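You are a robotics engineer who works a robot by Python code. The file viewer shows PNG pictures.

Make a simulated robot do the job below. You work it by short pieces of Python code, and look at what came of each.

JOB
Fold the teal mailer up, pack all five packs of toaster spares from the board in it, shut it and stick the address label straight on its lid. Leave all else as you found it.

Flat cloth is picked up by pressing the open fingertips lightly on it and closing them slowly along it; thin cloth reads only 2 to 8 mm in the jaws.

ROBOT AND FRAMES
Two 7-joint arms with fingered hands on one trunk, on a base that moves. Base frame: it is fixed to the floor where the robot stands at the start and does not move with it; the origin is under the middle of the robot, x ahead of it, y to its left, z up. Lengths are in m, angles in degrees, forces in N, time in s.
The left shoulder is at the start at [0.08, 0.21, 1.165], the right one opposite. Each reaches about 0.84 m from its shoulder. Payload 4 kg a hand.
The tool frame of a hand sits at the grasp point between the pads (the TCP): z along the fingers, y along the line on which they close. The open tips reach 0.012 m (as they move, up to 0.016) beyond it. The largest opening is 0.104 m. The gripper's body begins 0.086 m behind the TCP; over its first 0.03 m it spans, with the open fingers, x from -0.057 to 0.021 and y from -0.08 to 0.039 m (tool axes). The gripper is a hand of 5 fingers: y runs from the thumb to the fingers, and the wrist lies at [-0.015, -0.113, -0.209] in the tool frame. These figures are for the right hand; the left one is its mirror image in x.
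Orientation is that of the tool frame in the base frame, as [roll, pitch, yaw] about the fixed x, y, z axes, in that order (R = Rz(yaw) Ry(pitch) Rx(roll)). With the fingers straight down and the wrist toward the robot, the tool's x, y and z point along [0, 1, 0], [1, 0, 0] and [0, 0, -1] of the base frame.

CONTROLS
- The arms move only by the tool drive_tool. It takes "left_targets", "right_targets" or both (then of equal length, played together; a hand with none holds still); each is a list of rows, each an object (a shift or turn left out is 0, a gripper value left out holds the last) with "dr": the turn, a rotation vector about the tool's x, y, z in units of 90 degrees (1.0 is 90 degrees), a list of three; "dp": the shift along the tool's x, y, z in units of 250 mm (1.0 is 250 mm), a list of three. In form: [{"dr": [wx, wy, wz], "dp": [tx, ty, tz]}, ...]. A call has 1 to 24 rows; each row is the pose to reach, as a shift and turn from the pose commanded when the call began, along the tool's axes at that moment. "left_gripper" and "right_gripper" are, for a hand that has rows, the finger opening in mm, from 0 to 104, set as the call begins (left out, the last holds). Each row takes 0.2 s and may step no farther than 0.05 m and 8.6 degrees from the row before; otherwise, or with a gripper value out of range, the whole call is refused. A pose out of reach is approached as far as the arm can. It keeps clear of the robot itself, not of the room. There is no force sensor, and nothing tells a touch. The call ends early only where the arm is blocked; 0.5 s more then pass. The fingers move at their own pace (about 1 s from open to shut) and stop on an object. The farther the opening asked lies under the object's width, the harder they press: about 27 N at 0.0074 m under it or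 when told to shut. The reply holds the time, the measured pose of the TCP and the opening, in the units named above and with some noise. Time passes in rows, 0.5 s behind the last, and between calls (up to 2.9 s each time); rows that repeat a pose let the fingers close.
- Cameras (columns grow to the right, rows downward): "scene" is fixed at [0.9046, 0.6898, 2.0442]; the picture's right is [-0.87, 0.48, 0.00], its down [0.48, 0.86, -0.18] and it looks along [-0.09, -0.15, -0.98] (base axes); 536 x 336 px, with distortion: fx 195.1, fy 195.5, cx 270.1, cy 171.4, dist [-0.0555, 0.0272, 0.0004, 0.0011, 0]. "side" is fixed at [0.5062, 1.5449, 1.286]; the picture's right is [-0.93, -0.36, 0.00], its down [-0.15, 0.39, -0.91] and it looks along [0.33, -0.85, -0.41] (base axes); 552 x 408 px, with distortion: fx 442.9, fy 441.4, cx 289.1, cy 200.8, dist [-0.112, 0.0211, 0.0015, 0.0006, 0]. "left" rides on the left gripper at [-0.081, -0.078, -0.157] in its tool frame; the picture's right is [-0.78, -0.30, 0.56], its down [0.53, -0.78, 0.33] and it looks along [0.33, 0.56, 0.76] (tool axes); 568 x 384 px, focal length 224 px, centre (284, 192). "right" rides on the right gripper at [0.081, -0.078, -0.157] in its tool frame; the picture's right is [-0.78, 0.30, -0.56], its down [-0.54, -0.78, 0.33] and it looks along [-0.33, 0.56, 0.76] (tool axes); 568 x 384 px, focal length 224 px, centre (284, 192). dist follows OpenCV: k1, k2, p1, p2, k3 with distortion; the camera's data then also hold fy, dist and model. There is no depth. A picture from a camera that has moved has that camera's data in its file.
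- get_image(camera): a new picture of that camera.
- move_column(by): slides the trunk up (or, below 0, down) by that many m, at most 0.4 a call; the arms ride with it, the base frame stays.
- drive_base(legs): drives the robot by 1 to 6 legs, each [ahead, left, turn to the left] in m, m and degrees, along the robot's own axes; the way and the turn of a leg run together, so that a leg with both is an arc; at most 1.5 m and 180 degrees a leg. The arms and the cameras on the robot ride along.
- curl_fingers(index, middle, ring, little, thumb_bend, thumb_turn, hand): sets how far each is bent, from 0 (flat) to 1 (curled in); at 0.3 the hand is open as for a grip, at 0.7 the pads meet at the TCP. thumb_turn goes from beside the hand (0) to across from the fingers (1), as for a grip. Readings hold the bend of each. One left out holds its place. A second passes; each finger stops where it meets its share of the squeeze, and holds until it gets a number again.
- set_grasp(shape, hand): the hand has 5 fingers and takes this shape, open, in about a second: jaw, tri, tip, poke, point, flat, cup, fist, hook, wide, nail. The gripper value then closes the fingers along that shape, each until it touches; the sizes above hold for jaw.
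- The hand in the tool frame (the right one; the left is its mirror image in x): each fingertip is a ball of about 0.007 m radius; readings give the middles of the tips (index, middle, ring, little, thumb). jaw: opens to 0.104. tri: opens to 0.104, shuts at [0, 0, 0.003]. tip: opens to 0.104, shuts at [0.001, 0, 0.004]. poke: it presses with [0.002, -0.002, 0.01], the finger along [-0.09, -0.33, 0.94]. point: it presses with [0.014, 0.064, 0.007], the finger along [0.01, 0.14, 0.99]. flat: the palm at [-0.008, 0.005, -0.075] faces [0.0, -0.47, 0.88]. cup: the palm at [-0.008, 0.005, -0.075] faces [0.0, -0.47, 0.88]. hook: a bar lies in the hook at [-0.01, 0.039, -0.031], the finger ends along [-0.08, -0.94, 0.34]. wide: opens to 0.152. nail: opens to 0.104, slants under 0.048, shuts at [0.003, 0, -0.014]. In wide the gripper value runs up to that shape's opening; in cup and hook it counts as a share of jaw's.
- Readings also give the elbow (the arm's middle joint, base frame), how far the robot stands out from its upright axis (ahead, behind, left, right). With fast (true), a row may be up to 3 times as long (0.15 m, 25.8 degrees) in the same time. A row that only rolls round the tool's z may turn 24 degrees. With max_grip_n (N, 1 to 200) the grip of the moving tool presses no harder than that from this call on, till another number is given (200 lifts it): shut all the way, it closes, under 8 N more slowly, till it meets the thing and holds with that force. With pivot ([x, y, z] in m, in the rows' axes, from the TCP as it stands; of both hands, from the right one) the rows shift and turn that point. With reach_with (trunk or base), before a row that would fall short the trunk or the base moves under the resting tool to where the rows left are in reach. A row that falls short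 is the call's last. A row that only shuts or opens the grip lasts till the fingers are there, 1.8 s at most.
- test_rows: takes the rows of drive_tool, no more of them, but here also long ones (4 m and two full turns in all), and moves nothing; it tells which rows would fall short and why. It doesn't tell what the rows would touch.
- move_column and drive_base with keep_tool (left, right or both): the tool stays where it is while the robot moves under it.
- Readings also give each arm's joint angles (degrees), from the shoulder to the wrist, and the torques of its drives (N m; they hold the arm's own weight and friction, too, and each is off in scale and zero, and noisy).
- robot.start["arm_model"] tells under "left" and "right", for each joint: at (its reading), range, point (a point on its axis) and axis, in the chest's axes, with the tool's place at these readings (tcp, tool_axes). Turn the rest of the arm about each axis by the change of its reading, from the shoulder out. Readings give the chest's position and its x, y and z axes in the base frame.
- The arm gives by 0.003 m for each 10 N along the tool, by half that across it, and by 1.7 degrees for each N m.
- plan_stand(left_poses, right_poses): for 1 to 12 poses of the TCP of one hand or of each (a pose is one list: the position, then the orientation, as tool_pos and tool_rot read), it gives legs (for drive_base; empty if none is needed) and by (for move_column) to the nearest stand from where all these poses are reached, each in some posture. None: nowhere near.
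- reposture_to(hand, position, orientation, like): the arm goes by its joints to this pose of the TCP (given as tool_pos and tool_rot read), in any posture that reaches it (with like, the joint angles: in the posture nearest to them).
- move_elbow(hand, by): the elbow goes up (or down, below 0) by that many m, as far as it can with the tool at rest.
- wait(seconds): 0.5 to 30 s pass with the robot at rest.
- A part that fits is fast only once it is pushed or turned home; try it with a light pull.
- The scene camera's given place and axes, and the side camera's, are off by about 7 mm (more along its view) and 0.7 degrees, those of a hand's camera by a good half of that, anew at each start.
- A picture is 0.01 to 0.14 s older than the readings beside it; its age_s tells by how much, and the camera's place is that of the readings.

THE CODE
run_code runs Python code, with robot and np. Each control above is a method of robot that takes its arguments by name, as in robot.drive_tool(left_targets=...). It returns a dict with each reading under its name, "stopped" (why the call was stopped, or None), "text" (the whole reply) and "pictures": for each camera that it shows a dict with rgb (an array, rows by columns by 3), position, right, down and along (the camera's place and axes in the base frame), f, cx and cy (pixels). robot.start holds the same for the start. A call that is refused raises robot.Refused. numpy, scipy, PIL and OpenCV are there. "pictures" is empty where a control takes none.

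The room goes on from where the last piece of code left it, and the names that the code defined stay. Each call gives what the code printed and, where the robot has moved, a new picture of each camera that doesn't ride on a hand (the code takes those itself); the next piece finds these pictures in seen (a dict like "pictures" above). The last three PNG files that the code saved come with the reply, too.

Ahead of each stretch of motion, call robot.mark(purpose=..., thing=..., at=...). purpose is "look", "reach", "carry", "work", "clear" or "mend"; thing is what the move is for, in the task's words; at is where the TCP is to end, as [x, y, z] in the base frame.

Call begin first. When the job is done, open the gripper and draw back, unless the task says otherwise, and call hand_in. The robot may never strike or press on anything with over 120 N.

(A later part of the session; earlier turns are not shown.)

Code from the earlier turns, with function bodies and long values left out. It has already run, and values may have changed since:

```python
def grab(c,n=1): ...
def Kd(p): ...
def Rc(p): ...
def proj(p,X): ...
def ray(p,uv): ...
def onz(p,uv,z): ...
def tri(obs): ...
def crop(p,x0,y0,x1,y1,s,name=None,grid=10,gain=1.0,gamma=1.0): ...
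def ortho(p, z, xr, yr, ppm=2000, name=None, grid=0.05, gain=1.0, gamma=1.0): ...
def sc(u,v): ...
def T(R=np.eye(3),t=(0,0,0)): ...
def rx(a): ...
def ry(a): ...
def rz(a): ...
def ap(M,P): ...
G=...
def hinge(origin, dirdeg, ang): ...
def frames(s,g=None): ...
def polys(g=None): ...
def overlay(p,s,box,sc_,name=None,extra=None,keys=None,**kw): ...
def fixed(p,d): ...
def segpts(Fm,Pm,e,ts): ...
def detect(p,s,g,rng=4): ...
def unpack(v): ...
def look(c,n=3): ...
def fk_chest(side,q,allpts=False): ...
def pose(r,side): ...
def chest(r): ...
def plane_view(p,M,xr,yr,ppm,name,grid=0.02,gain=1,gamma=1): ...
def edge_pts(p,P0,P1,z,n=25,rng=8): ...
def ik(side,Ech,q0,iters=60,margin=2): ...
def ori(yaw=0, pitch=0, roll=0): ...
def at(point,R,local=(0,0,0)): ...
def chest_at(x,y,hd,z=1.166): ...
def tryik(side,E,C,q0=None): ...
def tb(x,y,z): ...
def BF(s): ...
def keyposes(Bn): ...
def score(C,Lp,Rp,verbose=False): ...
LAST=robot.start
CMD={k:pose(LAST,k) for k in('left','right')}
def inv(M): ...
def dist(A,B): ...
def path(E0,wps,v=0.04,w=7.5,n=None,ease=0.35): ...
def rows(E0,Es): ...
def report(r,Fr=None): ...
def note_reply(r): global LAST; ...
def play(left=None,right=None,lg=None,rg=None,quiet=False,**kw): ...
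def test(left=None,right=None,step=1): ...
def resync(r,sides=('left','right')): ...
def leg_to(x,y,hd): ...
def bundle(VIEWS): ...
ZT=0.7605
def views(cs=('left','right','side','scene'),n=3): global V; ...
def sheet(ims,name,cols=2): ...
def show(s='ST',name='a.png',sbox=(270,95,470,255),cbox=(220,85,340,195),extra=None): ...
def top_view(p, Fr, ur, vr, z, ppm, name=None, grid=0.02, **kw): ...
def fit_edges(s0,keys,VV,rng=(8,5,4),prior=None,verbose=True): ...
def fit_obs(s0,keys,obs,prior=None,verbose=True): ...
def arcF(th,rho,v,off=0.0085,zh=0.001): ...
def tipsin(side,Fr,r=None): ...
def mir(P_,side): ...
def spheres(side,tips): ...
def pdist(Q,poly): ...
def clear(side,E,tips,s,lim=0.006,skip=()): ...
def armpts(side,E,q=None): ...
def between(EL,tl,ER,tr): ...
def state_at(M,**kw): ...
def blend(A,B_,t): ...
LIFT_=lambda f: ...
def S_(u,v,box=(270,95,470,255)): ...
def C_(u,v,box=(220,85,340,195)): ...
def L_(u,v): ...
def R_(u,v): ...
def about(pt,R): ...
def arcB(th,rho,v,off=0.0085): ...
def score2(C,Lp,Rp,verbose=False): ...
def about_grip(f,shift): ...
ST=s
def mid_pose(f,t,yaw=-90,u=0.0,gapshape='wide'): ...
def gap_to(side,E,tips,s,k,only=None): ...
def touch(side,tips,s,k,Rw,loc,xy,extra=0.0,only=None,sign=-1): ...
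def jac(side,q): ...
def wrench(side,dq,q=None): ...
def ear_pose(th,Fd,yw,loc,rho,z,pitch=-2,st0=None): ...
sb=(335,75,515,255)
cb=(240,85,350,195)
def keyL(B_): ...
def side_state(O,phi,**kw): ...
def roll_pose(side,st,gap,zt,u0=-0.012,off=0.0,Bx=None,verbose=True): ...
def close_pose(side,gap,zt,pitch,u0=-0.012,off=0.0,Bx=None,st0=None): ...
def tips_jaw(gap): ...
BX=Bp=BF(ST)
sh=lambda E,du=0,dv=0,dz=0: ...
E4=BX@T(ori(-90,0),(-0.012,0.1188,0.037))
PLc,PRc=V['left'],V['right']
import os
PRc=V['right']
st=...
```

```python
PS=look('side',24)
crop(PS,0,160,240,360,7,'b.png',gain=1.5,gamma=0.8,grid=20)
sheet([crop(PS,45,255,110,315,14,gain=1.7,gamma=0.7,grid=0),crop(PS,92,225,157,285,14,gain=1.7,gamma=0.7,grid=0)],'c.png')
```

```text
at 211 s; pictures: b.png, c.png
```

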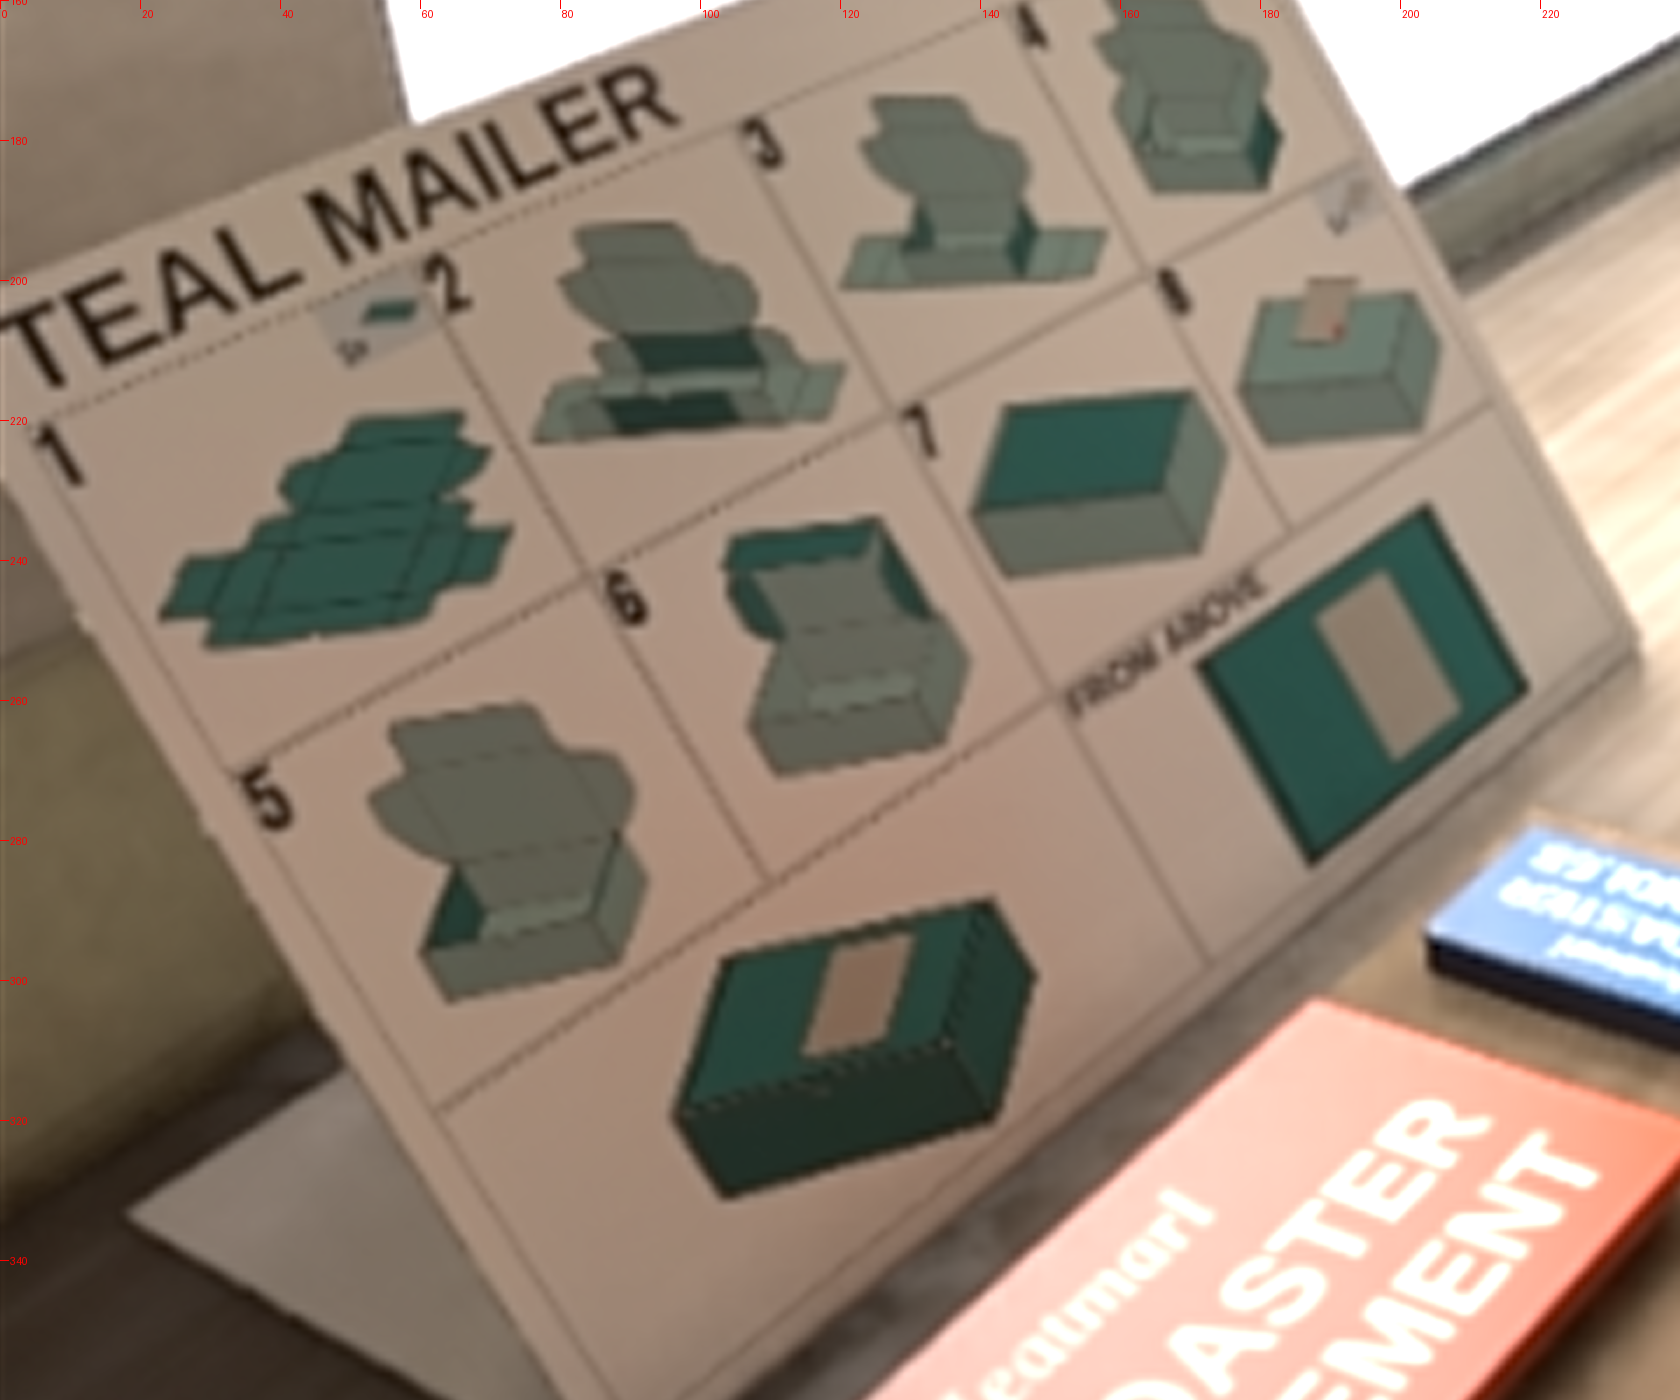

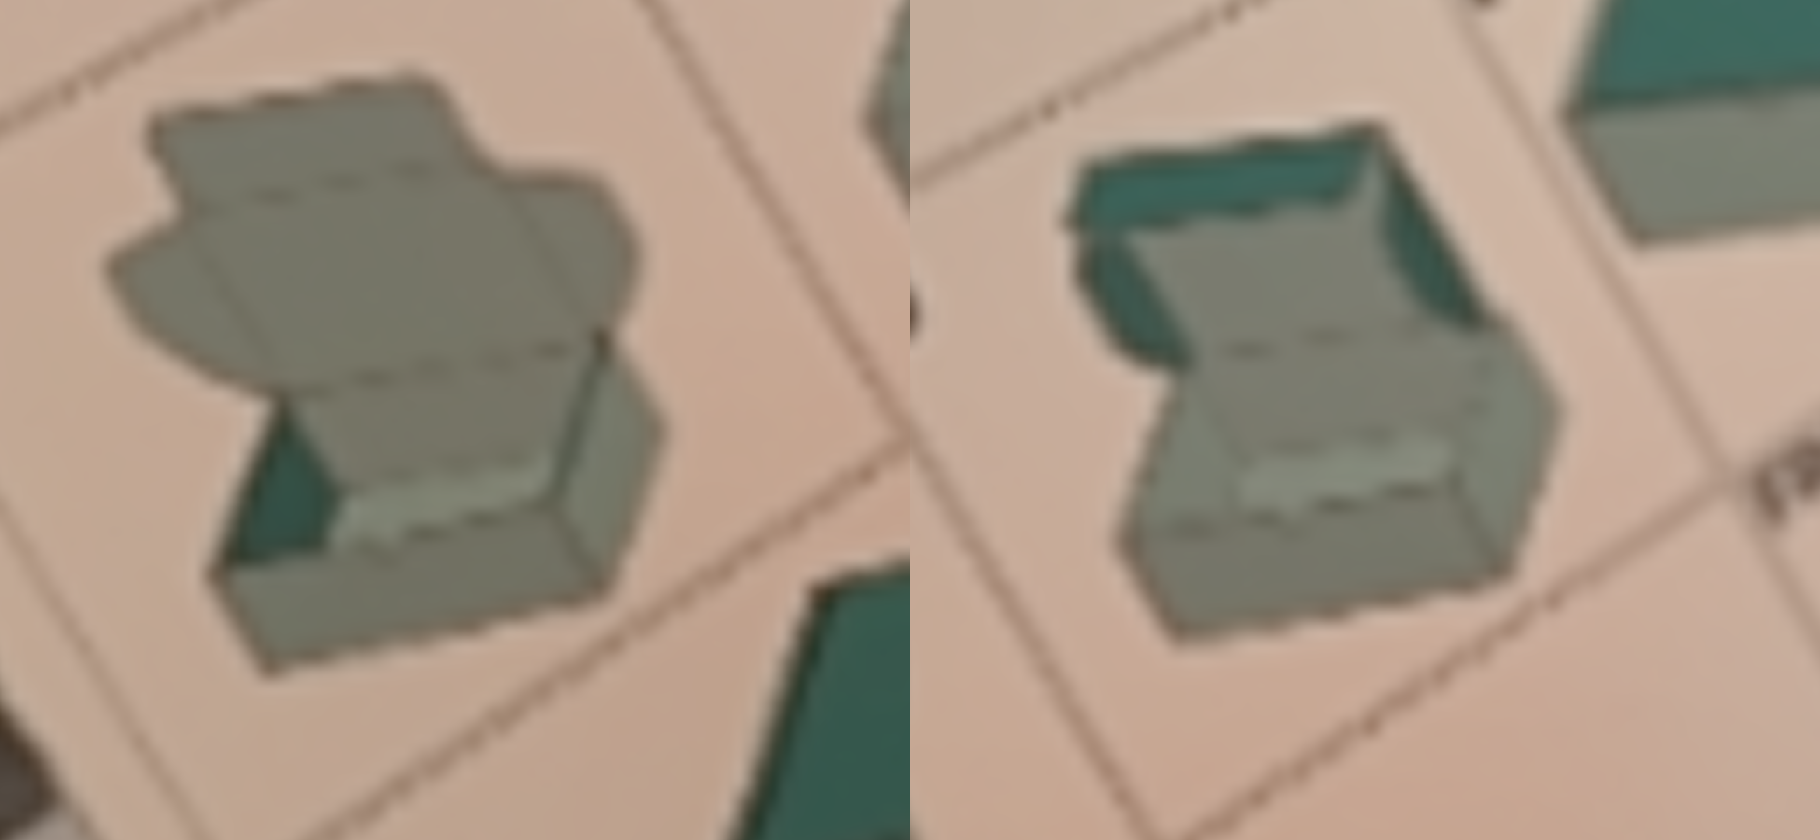

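```python
P_open=V['right']
E5=BX@T(ori(-90,0),(-0.012,0.1118,0.037))
robot.mark(purpose='work',thing='teal mailer: check the left inner wall',at=[float(x) for x in E5[:3,3]])
r=play([blend(E4,E5,0.5),E5],None)
print(tipsin('left',BX).round(3))
views(('right','left'))
sheet([crop(P_open,225,35,345,125,7,gamma=0.45,gain=1.3,grid=10),crop(V['right'],225,35,345,125,7,gamma=0.45,gain=1.3,grid=10)],'b.png')
```

```text
reply: ["left joints allow a turn about the tool's z of: [80.0, -180.0]"]
left pos [-0.0127  0.1115  0.0394] lag mm [-0.7 -0.3  2.4] deg 0.2 gap 0.0337 q [-10, 24, -17, 70, 37, -70, -56] tq [-0.36, 8.41, 1.44, 5.48, 0.47, 0.26, -0.17]
right pos [ 0.0032 -0.0907  0.012 ] lag mm [ 2.8 -0.3  9.5] deg 1.6 gap 0.1089 q [7, 40, 28, 43, 18, -95, -114] tq [0.27, 4.54, -0.76, 0.96, -2.25, 1.32, 0.12]
t 212.0 stopped None
[[-0.019  0.088  0.036]
 [-0.001  0.089  0.036]
 [ 0.015  0.087  0.039]
 [ 0.028  0.085  0.051]
 [-0.013  0.137  0.037]]
at 212 s; pictures: scene, side, b.png
```

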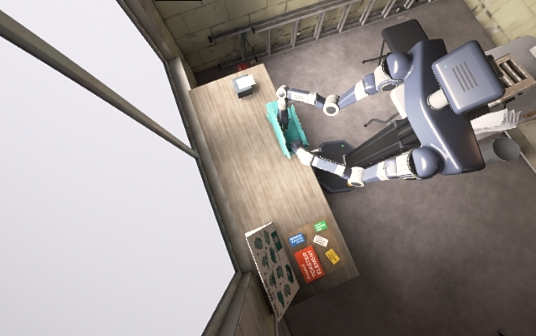

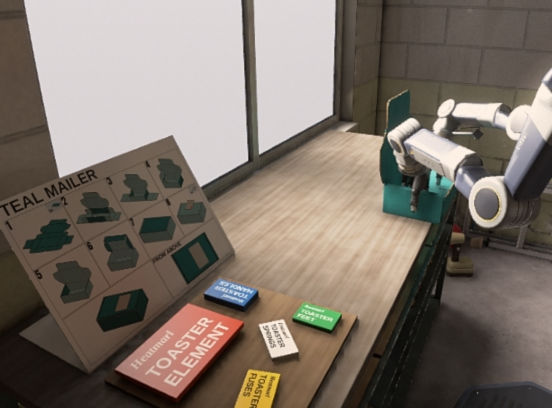

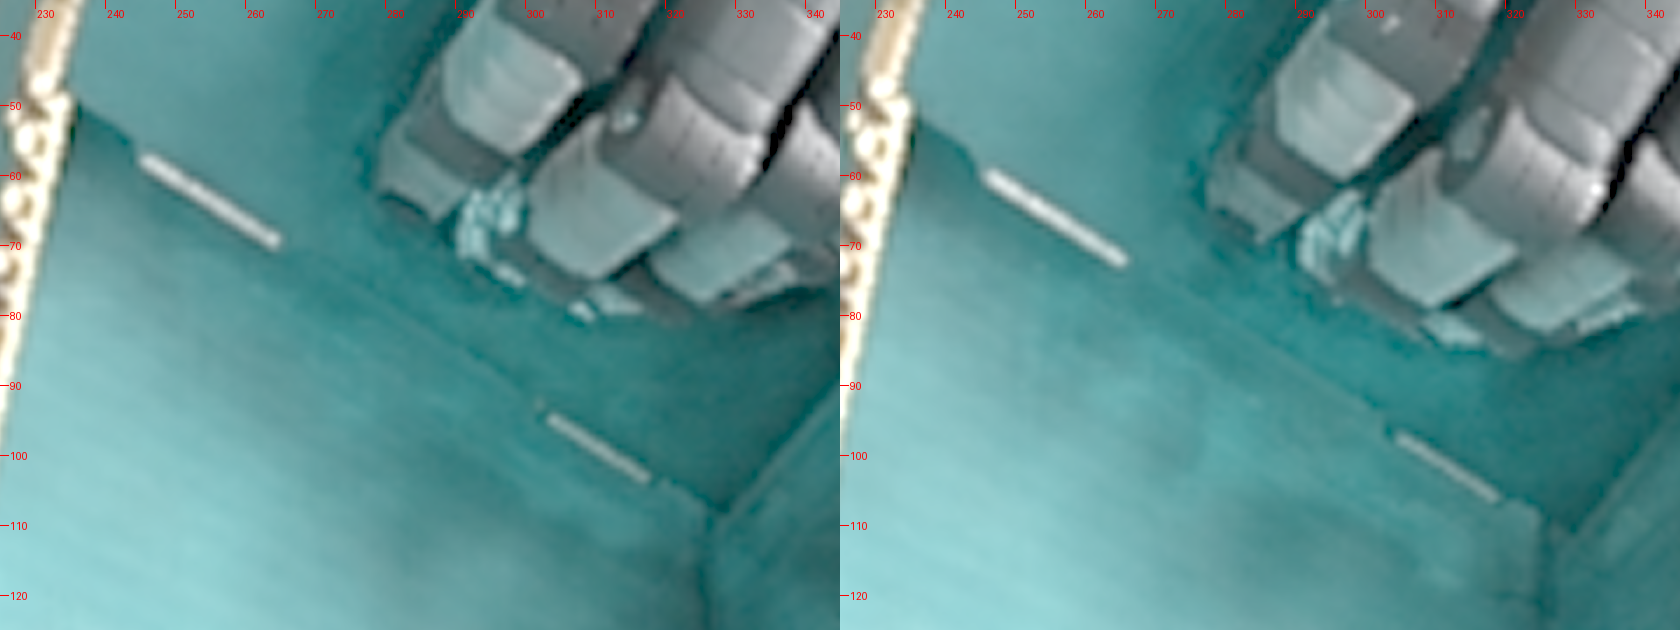

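```python
PRc=V['right']; Em=pose(LAST,'left'); Ml=inv(Em)
def on_toolx(p,uv,x):
    o=ap(Ml,p['position'])[0]; d=Ml[:3,:3]@ray(p,uv)[0]; return o+d*(x-o[0])/d[0]
print(LAST['left_fingertips'],LAST['left_bend'])
C_s,Rr,N=spheres('left',mir(np.array(LAST['left_fingertips']),'left'))
m=[i for i,n in enumerate(N) if n.startswith('middle')]; print(C_s[m].round(4))
overlay(PRc,None,(260,0,410,100),9,'b.png',extra=ap(Em,C_s[[i for i,n in enumerate(N) if n.startswith(('middle','index'))]]),gamma=0.5,gain=1.2,grid=10)
overlay(V['left'],None,(190,140,330,310),7,'c.png',extra=ap(Em,C_s[[i for i,n in enumerate(N) if n.startswith(('thumb','index'))]]),gamma=0.45,gain=1.3,grid=10)
for uv in((314,55),):print(on_toolx(PRc,uv,0.011-0.008).round(4))
```

```text
[[-0.0066, 0.0231, 0.0038], [0.0112, 0.0228, 0.0038], [0.0274, 0.0248, 0.0001], [0.0408, 0.0264, -0.012], [-0.0004, -0.0254, 0.0029]] [0.58, 0.58, 0.57, 0.57, 0.57, 1.0]
[[ 0.01    0.022  -0.08  ]
 [ 0.0102  0.029  -0.0686]
 [ 0.0103  0.0361 -0.0572]
 [ 0.0105  0.0431 -0.0459]
 [ 0.0107  0.0502 -0.0345]
 [ 0.0108  0.0447 -0.0268]
 [ 0.0109  0.0392 -0.0192]
 [ 0.011   0.0337 -0.0115]
 [ 0.0111  0.0283 -0.0039]
 [ 0.0112  0.0228  0.0038]]
[ 0.003   0.0542 -0.0329]
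at 212 s; pictures: b.png, c.png
```

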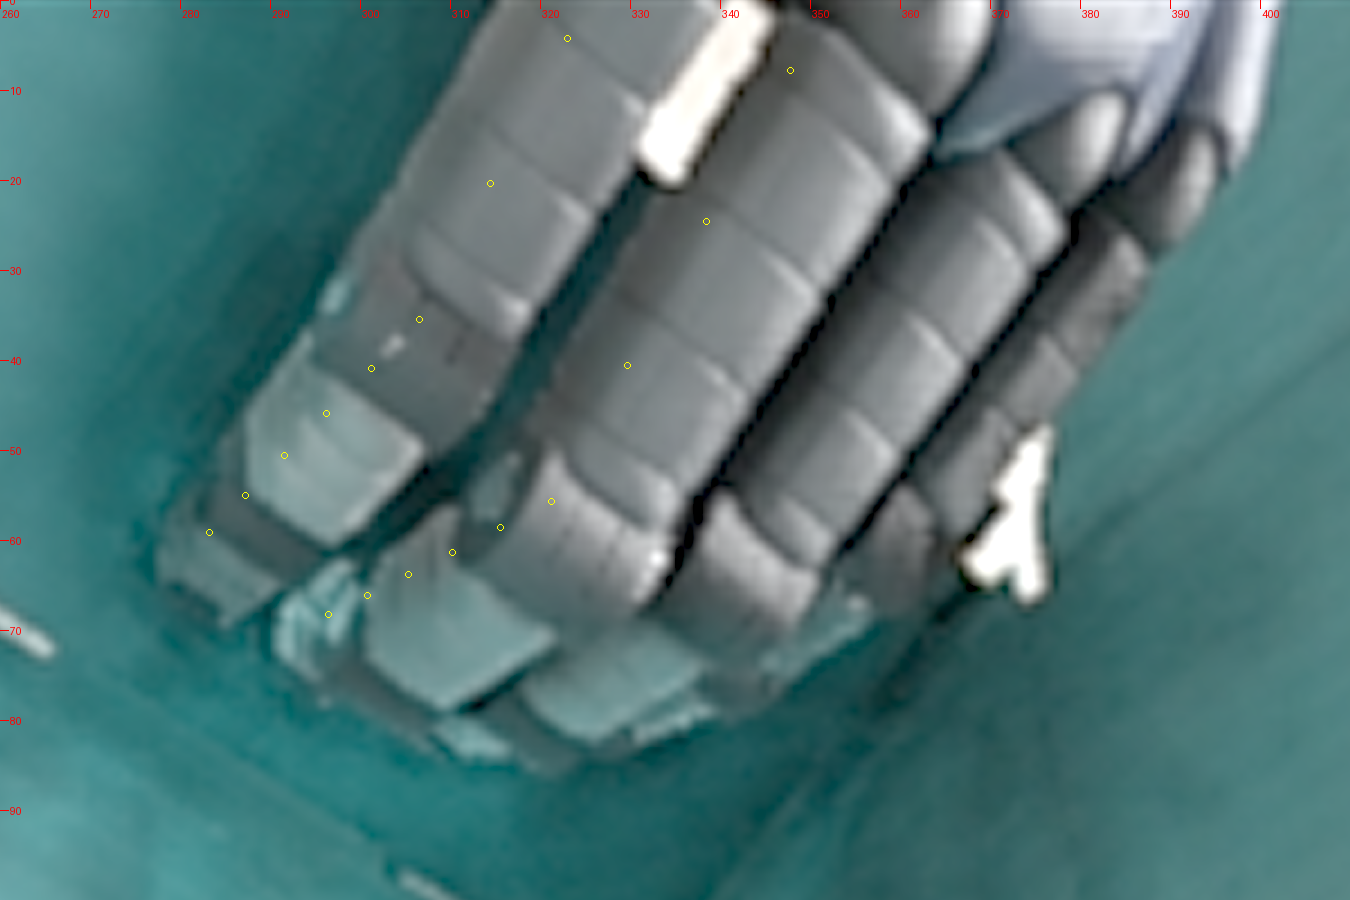

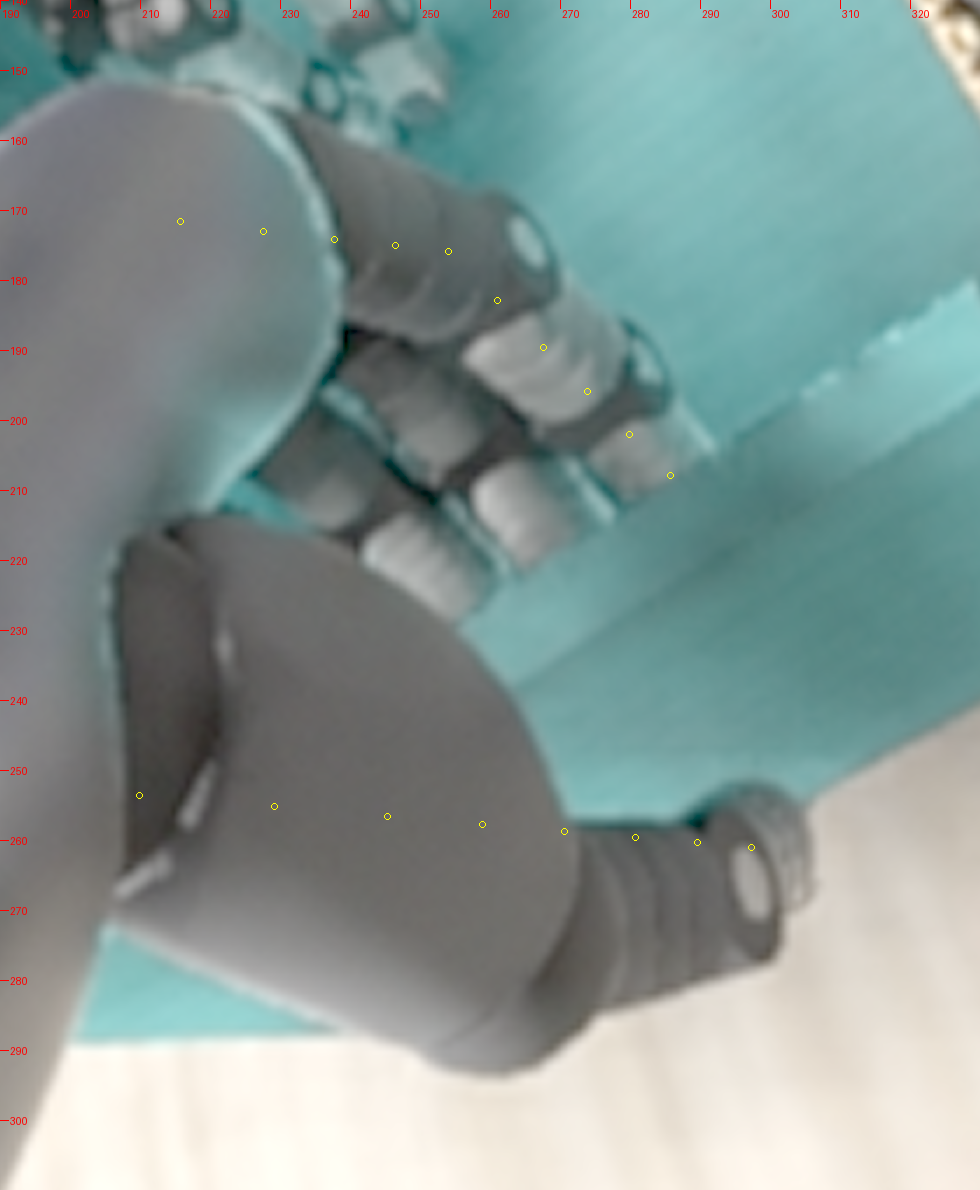

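```python
T19=tips_jaw(0.012); T40=tips_jaw(0.04); RI40=T40[0]
SL_=side_state(90,178,F=85,B=87,FL=90,BL=90)
ELp=BX@T(ori(-90,0),(0.0,0.1165,0.03))
Etouch=BX@at((-0.054,0.1165,0.083+0.007),ori(8,25),RI40)
wR=[T(t=(0,0,0.03))@CMD['right'],BX@at((-0.03,-0.03,0.115),ori(50,10),RI40),BX@at((-0.06,0.05,0.132),ori(22,22),RI40),BX@at((-0.057,0.112,0.115),ori(9,25),RI40),T(t=(0,0,0.005))@Etouch]
PR=path(CMD['right'],wR,v=[0.02,0.04,0.04,0.03,0.012],w=7.5); print(len(PR))
for i,E in enumerate(PR):
    tp=tips_jaw(max(0.04,0.104-0.02*i)); print(ap(inv(BX)@E,RI40).round(3),clear('right',E,tp,SL_,lim=0.01,skip=('base',)),between(ELp,T19,E,tp),np.round(armpts('right',E)[0]))
print(clear('left',ELp,T19,SL_,lim=0.012,skip=('IL','OL','SL','FL','BL')))
test(None,PR)
```

```text
15
[[ 0.003 -0.063  0.011]] OR/thumbT:2 table/middleT:3 table/indexT:4 table/thumbT:4 table/ringT:7 L middle1 - R middle1 89 mm [   7.   40.   28.   43.   16.  -95. -113.]
[[ 0.003 -0.063  0.026]]  L middle1 - R middle1 91 mm [   6.   40.   28.   46.   17.  -97. -112.]
[[ 0.002 -0.061  0.047]]  L middle1 - R middle1 99 mm [   5.   38.   30.   54.   19. -100. -107.]
[[-0.007 -0.053  0.075]]  L middle1 - R index2 107 mm [   1.   33.   34.   65.   23. -104. -101.]
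[[-0.021 -0.042  0.102]]  L middle1 - R indexT 108 mm [  -3.   28.   38.   77.   28. -106.  -93.]
[[-0.031 -0.028  0.116]]  L middle1 - R indexT 105 mm [  -7.   23.   42.   86.   34. -104.  -85.]
[[-0.04  -0.012  0.122]]  L index1 - R indexT 94 mm [-14.  14.  45.  95.  41. -97. -77.]
[[-0.049  0.008  0.127]]  L index1 - R indexT 81 mm [-21.   3.  45. 103.  48. -85. -68.]
[[-0.056  0.03   0.13 ]]  L palm - R indexT 66 mm [-26. -10.  40. 110.  52. -68. -58.]
[[-0.06   0.052  0.132]]  L palm - R indexT 52 mm [-27. -19.  30. 114.  49. -51. -47.]
[[-0.06   0.082  0.127]]  L palm - R indexT 35 mm [-26. -24.  17. 116.  34. -38. -32.]
[[-0.058  0.107  0.119]]  L palm - R middleT 26 mm [-18. -25.   2. 115.  15. -30. -16.]
[[-0.056  0.114  0.111]]  L palm - R middle2 23 mm [-12. -25.  -6. 114.   7. -27. -11.]
[[-0.055  0.116  0.103]]  L palm - R middle2 20 mm [-10. -25.  -8. 112.   6. -25. -10.]
[[-0.054  0.117  0.095]] SL/indexT:5 IL/indexT:5 OL/indexT:6 FL/indexT:9 L palm - R middle2 19 mm [ -8. -25.  -9. 110.   6. -24. -11.]

right every row is in reach
right fingertips at the last pose, as now bent (base frame): [[0.559, 0.46, 0.869], [0.56, 0.443, 0.869], [0.559, 0.427, 0.872], [0.549, 0.412, 0.889], [0.454, 0.457, 0.823]]
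at 212 s; pictures: scene, side
```

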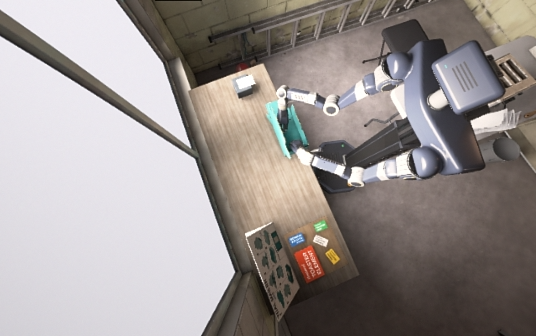

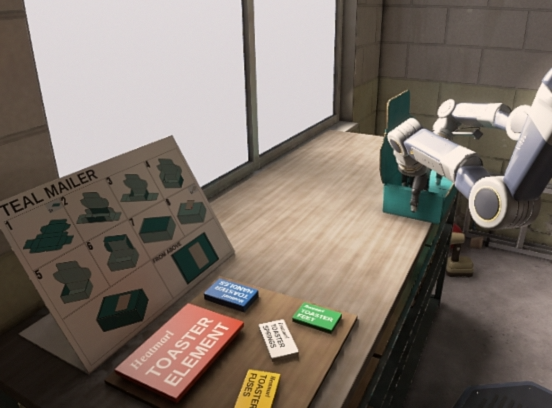

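```python
E6=BX@T(ori(-90,0),(0.0,0.1125,0.031))
robot.mark(purpose='work',thing='teal mailer: left inner wall to its slots',at=[float(x) for x in ELp[:3,3]])
r=play([blend(E5,E6,0.5),E6],None,quiet=True)
r=play([blend(E6,ELp,0.6),ELp,ELp],None,lg=19)
print(tipsin('left',BX).round(3))
P19=look('right'); crop(P19,225,35,345,125,10,'b.png',gamma=0.45,gain=1.3,grid=10)
```

```text
reply: ["left joints allow a turn about the tool's z of: [70.0, -170.0]"]
reply: ["left joints allow a turn about the tool's z of: [70.0, -180.0]"]
left pos [-0.0008  0.1219  0.028 ] lag mm [-0.8  5.4 -2. ] deg 0.4 gap 0.0213 q [-9, 25, -17, 67, 37, -70, -58] tq [-2.36, 11.77, 1.16, 7.75, 1.91, 1.23, -0.05]
right pos [ 0.0027 -0.0899  0.0122] lag mm [2.2 0.4 9.7] deg 1.6 gap 0.1068 q [7, 40, 28, 43, 18, -95, -114] tq [-0.05, 5.0, -0.67, 0.65, -2.05, 1.13, 0.07]
t 213.9 stopped None
[[-0.006  0.11   0.027]
 [ 0.01   0.109  0.027]
 [ 0.026  0.108  0.029]
 [ 0.042  0.103  0.04 ]
 [-0.002  0.13   0.028]]
at 214 s; pictures: scene, side, b.png
```

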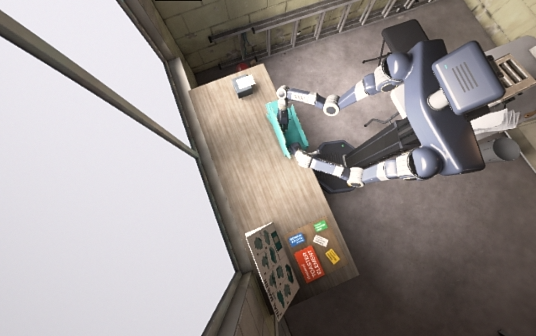

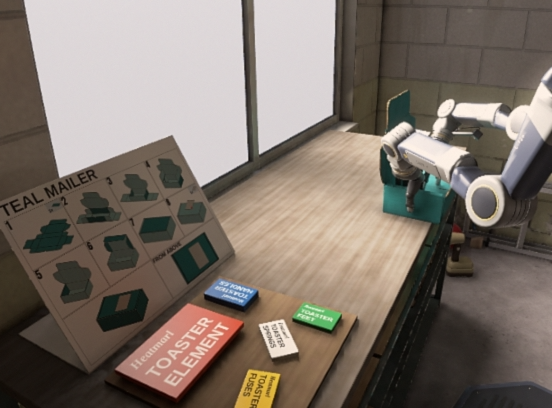

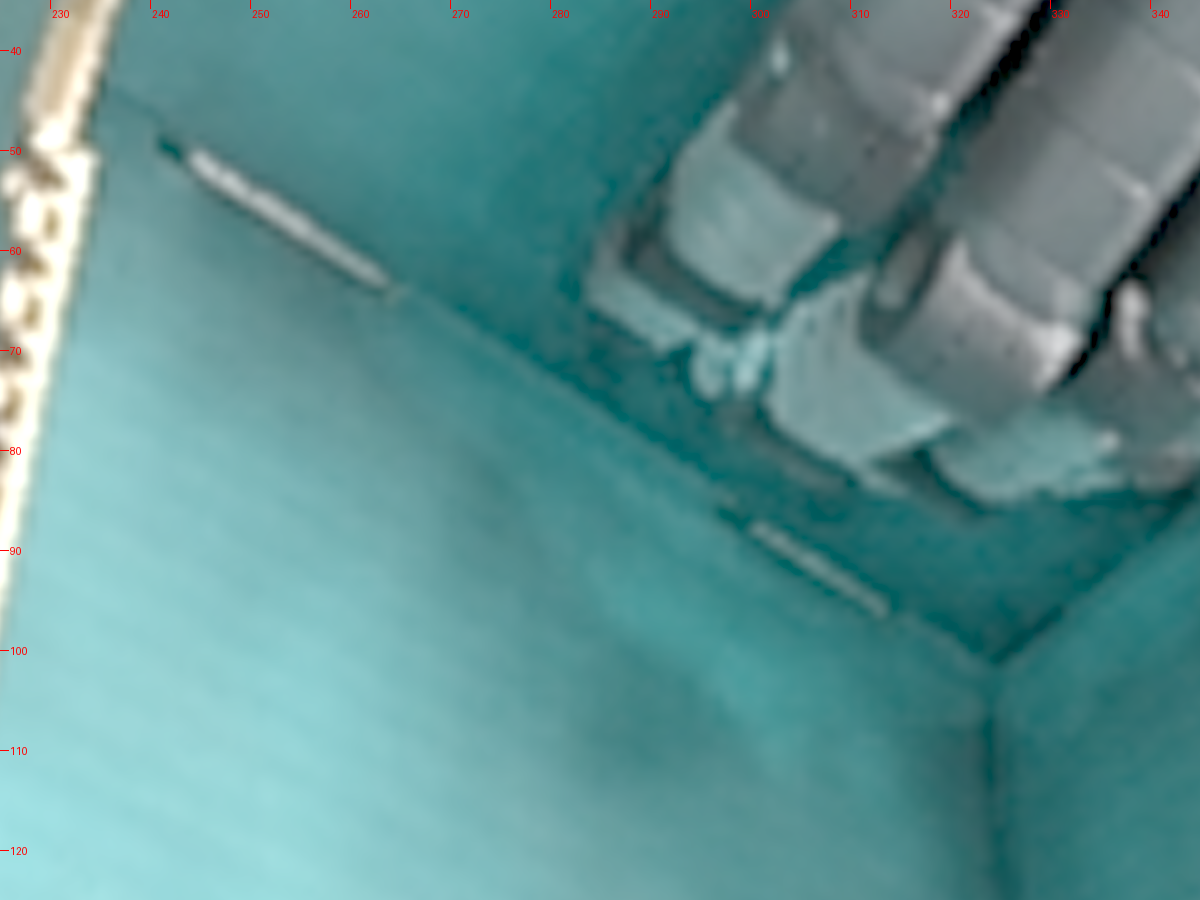

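```python
ELp=BX@T(ori(-90,0),(0.0,0.1212,0.029))
robot.mark(purpose='reach',thing='teal mailer: top of the left wall',at=[float(x) for x in Etouch[:3,3]])
r=play(path(CMD['left'],[ELp],n=2),PR,rg=40)
print(tipsin('left',BX).round(3),tipsin('right',BX).round(3))
views(); show(SL_,'a.png',sb,cb)
```

```text
reply: ["left joints allow a turn about the tool's z of: [70.0, -70.0]", "right joints allow a turn about the tool's z of: [20.0, -130.0]"]
left pos [0.0012 0.1211 0.0284] lag mm [ 1.2 -0.1 -0.6] deg 0.5 gap 0.0184 q [-8, 25, -17, 67, 38, -70, -59] tq [-1.49, 9.65, 1.35, 5.92, 1.15, -0.14, -0.19]
right pos [-0.08    0.1051  0.0879] lag mm [-1.  -1.8  1. ] deg 0.7 gap 0.1038 q [-10, -26, -8, 111, 4, -23, -8] tq [0.01, 1.34, -0.08, 7.03, -0.06, 1.58, 0.22]
t 217.3 stopped None
[[-0.006  0.107  0.025]
 [ 0.012  0.103  0.025]
 [ 0.028  0.107  0.028]
 [ 0.043  0.108  0.04 ]
 [ 0.001  0.138  0.025]] [[-0.027  0.118  0.11 ]
 [-0.024  0.101  0.11 ]
 [-0.023  0.086  0.113]
 [-0.032  0.068  0.129]
 [-0.132  0.098  0.06 ]]
at 218 s; pictures: scene, side, a.png
```

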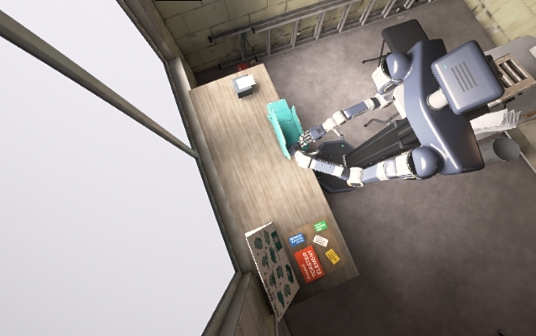

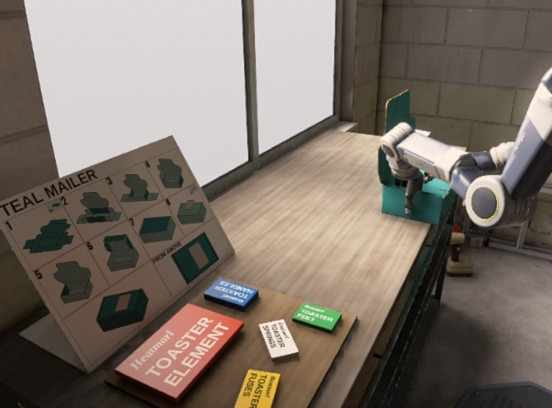

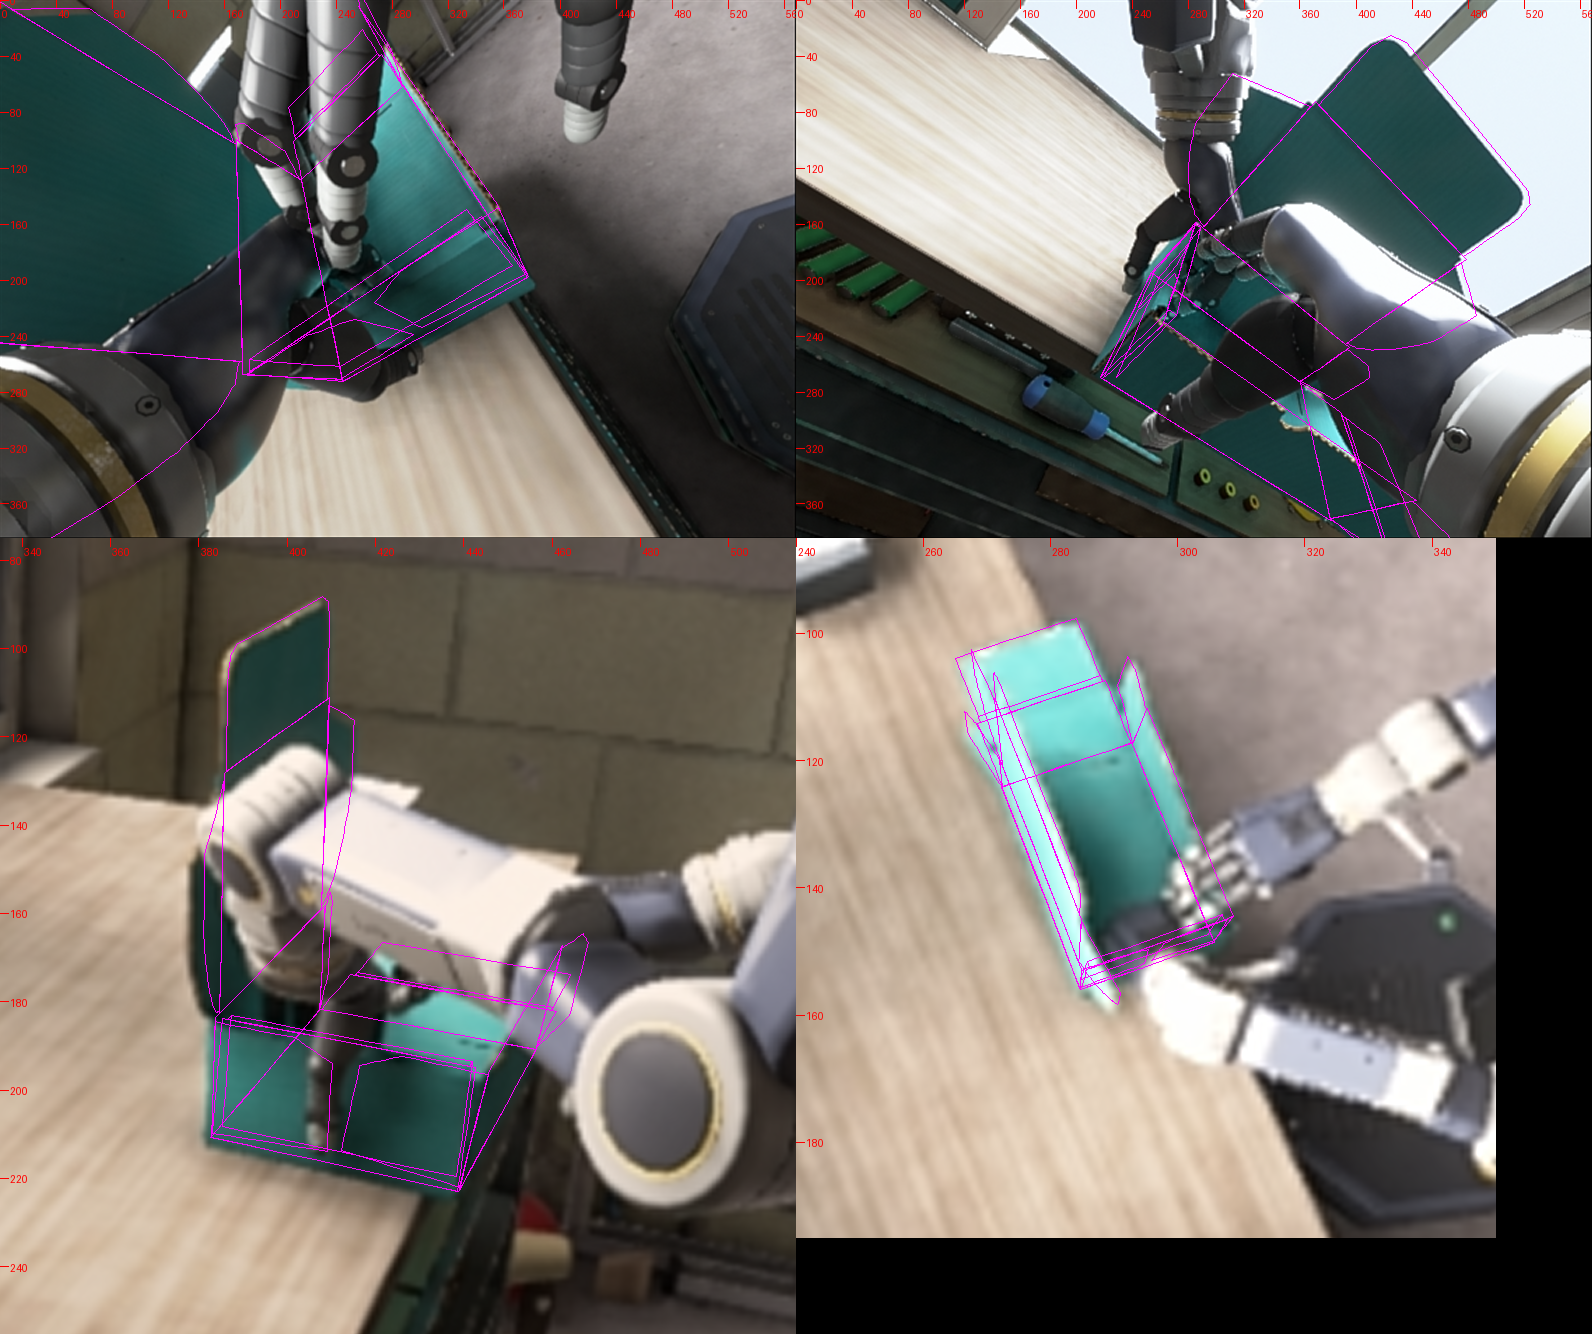

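```python
PLc,PRc,PS,PC=V['left'],V['right'],V['side'],V['scene']
sheet([crop(PLc,200,120,400,290,4.2,gamma=0.55,grid=20),crop(PRc,190,130,390,300,4.2,gamma=0.5,gain=1.3,grid=20)],'b.png')
print(LAST['right_bend'],LAST['right_shape'],LAST['left_bend'])
print(between(pose(LAST,'left'),mir(np.array(LAST['left_fingertips']),'left'),pose(LAST,'right'),np.array(LAST['right_fingertips'])))
```

```text
[0.3, 0.31, 0.3, 0.3, 0.3, 0.97] wide [0.65, 0.62, 0.65, 0.67, 0.63, 1.0]
L palm - R middleT -2 mm
at 218 s; pictures: b.png
```

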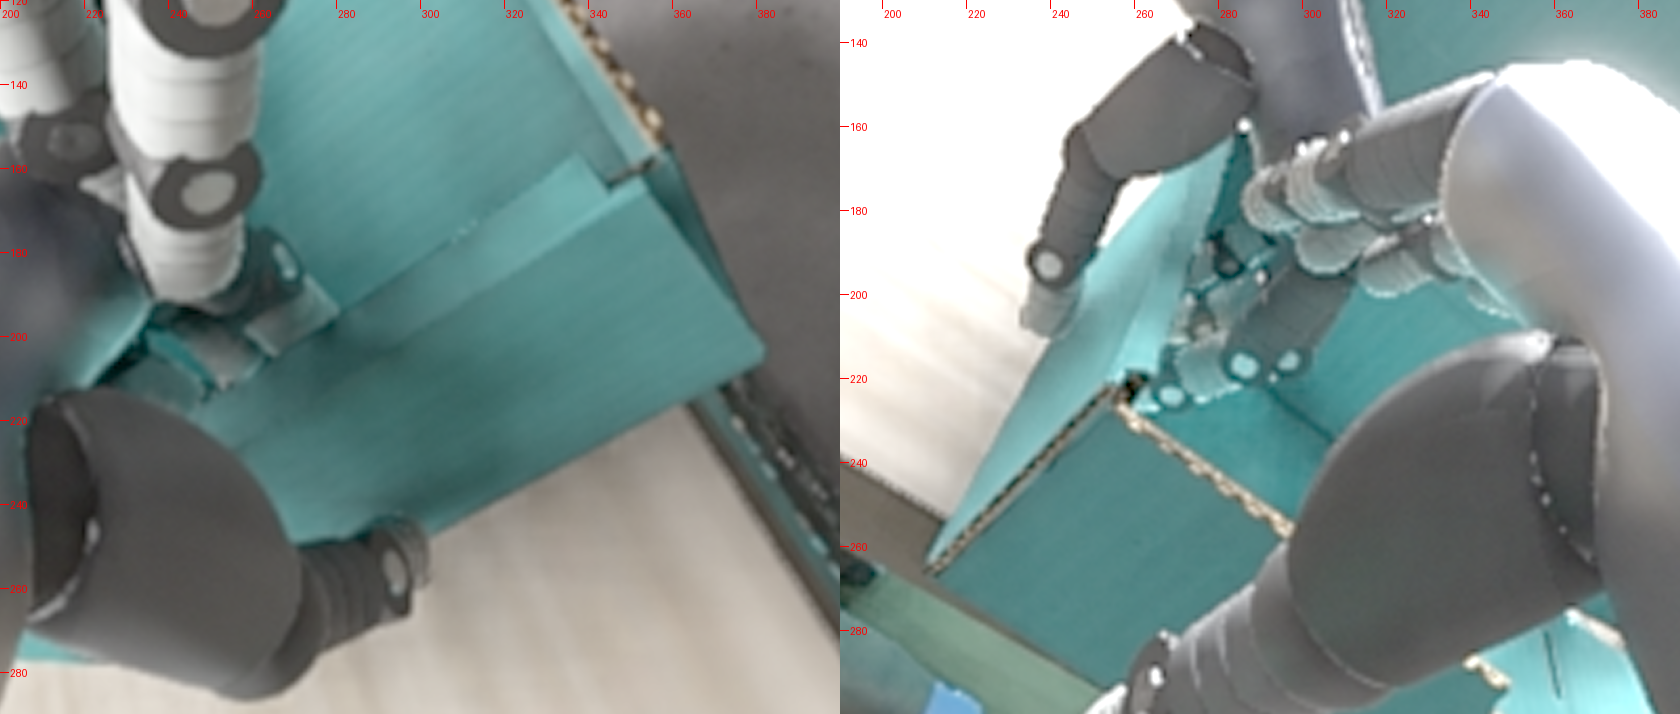

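```python
obs=[(PLc,'OL',(0,G['ao']),(381,204.5)),(PLc,'OL',(G['ho'],G['ao']),(352,164)),(PLc,'OL',((0,-G['ao']),(0,G['ao'])),(302,246)),(PLc,'F',(G['hf'],-0.12),(358,156)),
     (PRc,'OL',(0,G['ao']),(211.5,266)),(PRc,'OL',(G['ho'],G['ao']),(255.5,221)),(PRc,'F',((G['hf'],-0.12),(G['hf'],0.12)),(297,256)),
     (PC,'IR',(G['hi'],G['ai']),C_(961,664,cb)),(PC,'IR',(G['hi'],-G['ai']),C_(1077,621,cb))]
s=fit_obs(SL_,['x','y','yaw','OL','F'],obs,prior={'OL':2})
print(ap(inv(BX),(s['x'],s['y'],0.76)),s['yaw']-ST['yaw'], ap(inv(BX)@frames(s)['SL'],[(0.007,0.054,0),(0,0.054,0)]).round(4))
T44=tips_jaw(0.044); RI44=T44[0]
Eh=BX@at((-0.056,0.1215,0.101),ori(8,25),RI44)
robot.mark(purpose='reach',thing='teal mailer: top of the left wall',at=[float(x) for x in Eh[:3,3]])
r=play(None,path(CMD['right'],[Eh],n=2)+[Eh]*2,rg=44)
print(tipsin('left',BX).round(3),tipsin('right',BX).round(3),LAST['right_bend'])
views(('left','right')); sheet([crop(V['left'],200,80,400,290,4.2,gamma=0.55,grid=20),crop(V['right'],190,130,390,300,4.2,gamma=0.5,gain=1.3,grid=20)],'b.png')
```

```text
x 0.5655(0.002) y 0.3432(0.0007) yaw -9.568(0.7) OL 89.05(0.5) F 86.68(0.5) | res [ 1.2 -0.2 -0.2  0.1 -0.6  0.3 -0.2  0.4  0.4  1.3 -2.8  2.   0.1 -0.9
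  1.  -0.1]
[[-0.0027  0.0055 -0.0005]] -0.9084032457110904 [[-0.0548  0.1224  0.0817]
 [-0.0547  0.1294  0.0814]]
reply: ["right joints allow a turn about the tool's z of: [20.0, -120.0]"]
left pos [0.0006 0.1215 0.0283] lag mm [ 0.6  0.3 -0.7] deg 0.2 gap 0.0184 q [-8, 24, -17, 68, 38, -70, -59] tq [-0.56, 9.44, 1.64, 5.57, 0.6, 0.33, -0.16]
right pos [-0.0831  0.1094  0.0921] lag mm [-0.4 -2.3  0.1] deg 0.4 gap 0.0464 q [-9, -27, -9, 112, 2, -24, -7] tq [-0.5, 1.17, -0.2, 8.45, 0.09, 1.76, 0.18]
t 219.0 stopped None
[[-0.006  0.107  0.025]
 [ 0.011  0.103  0.025]
 [ 0.028  0.107  0.028]
 [ 0.042  0.108  0.04 ]
 [ 0.001  0.139  0.025]] [[-0.055  0.119  0.101]
 [-0.052  0.103  0.101]
 [-0.051  0.086  0.105]
 [-0.053  0.071  0.116]
 [-0.109  0.106  0.077]] [0.52, 0.51, 0.52, 0.53, 0.51, 1.0]
at 219 s; pictures: scene, side, b.png
```

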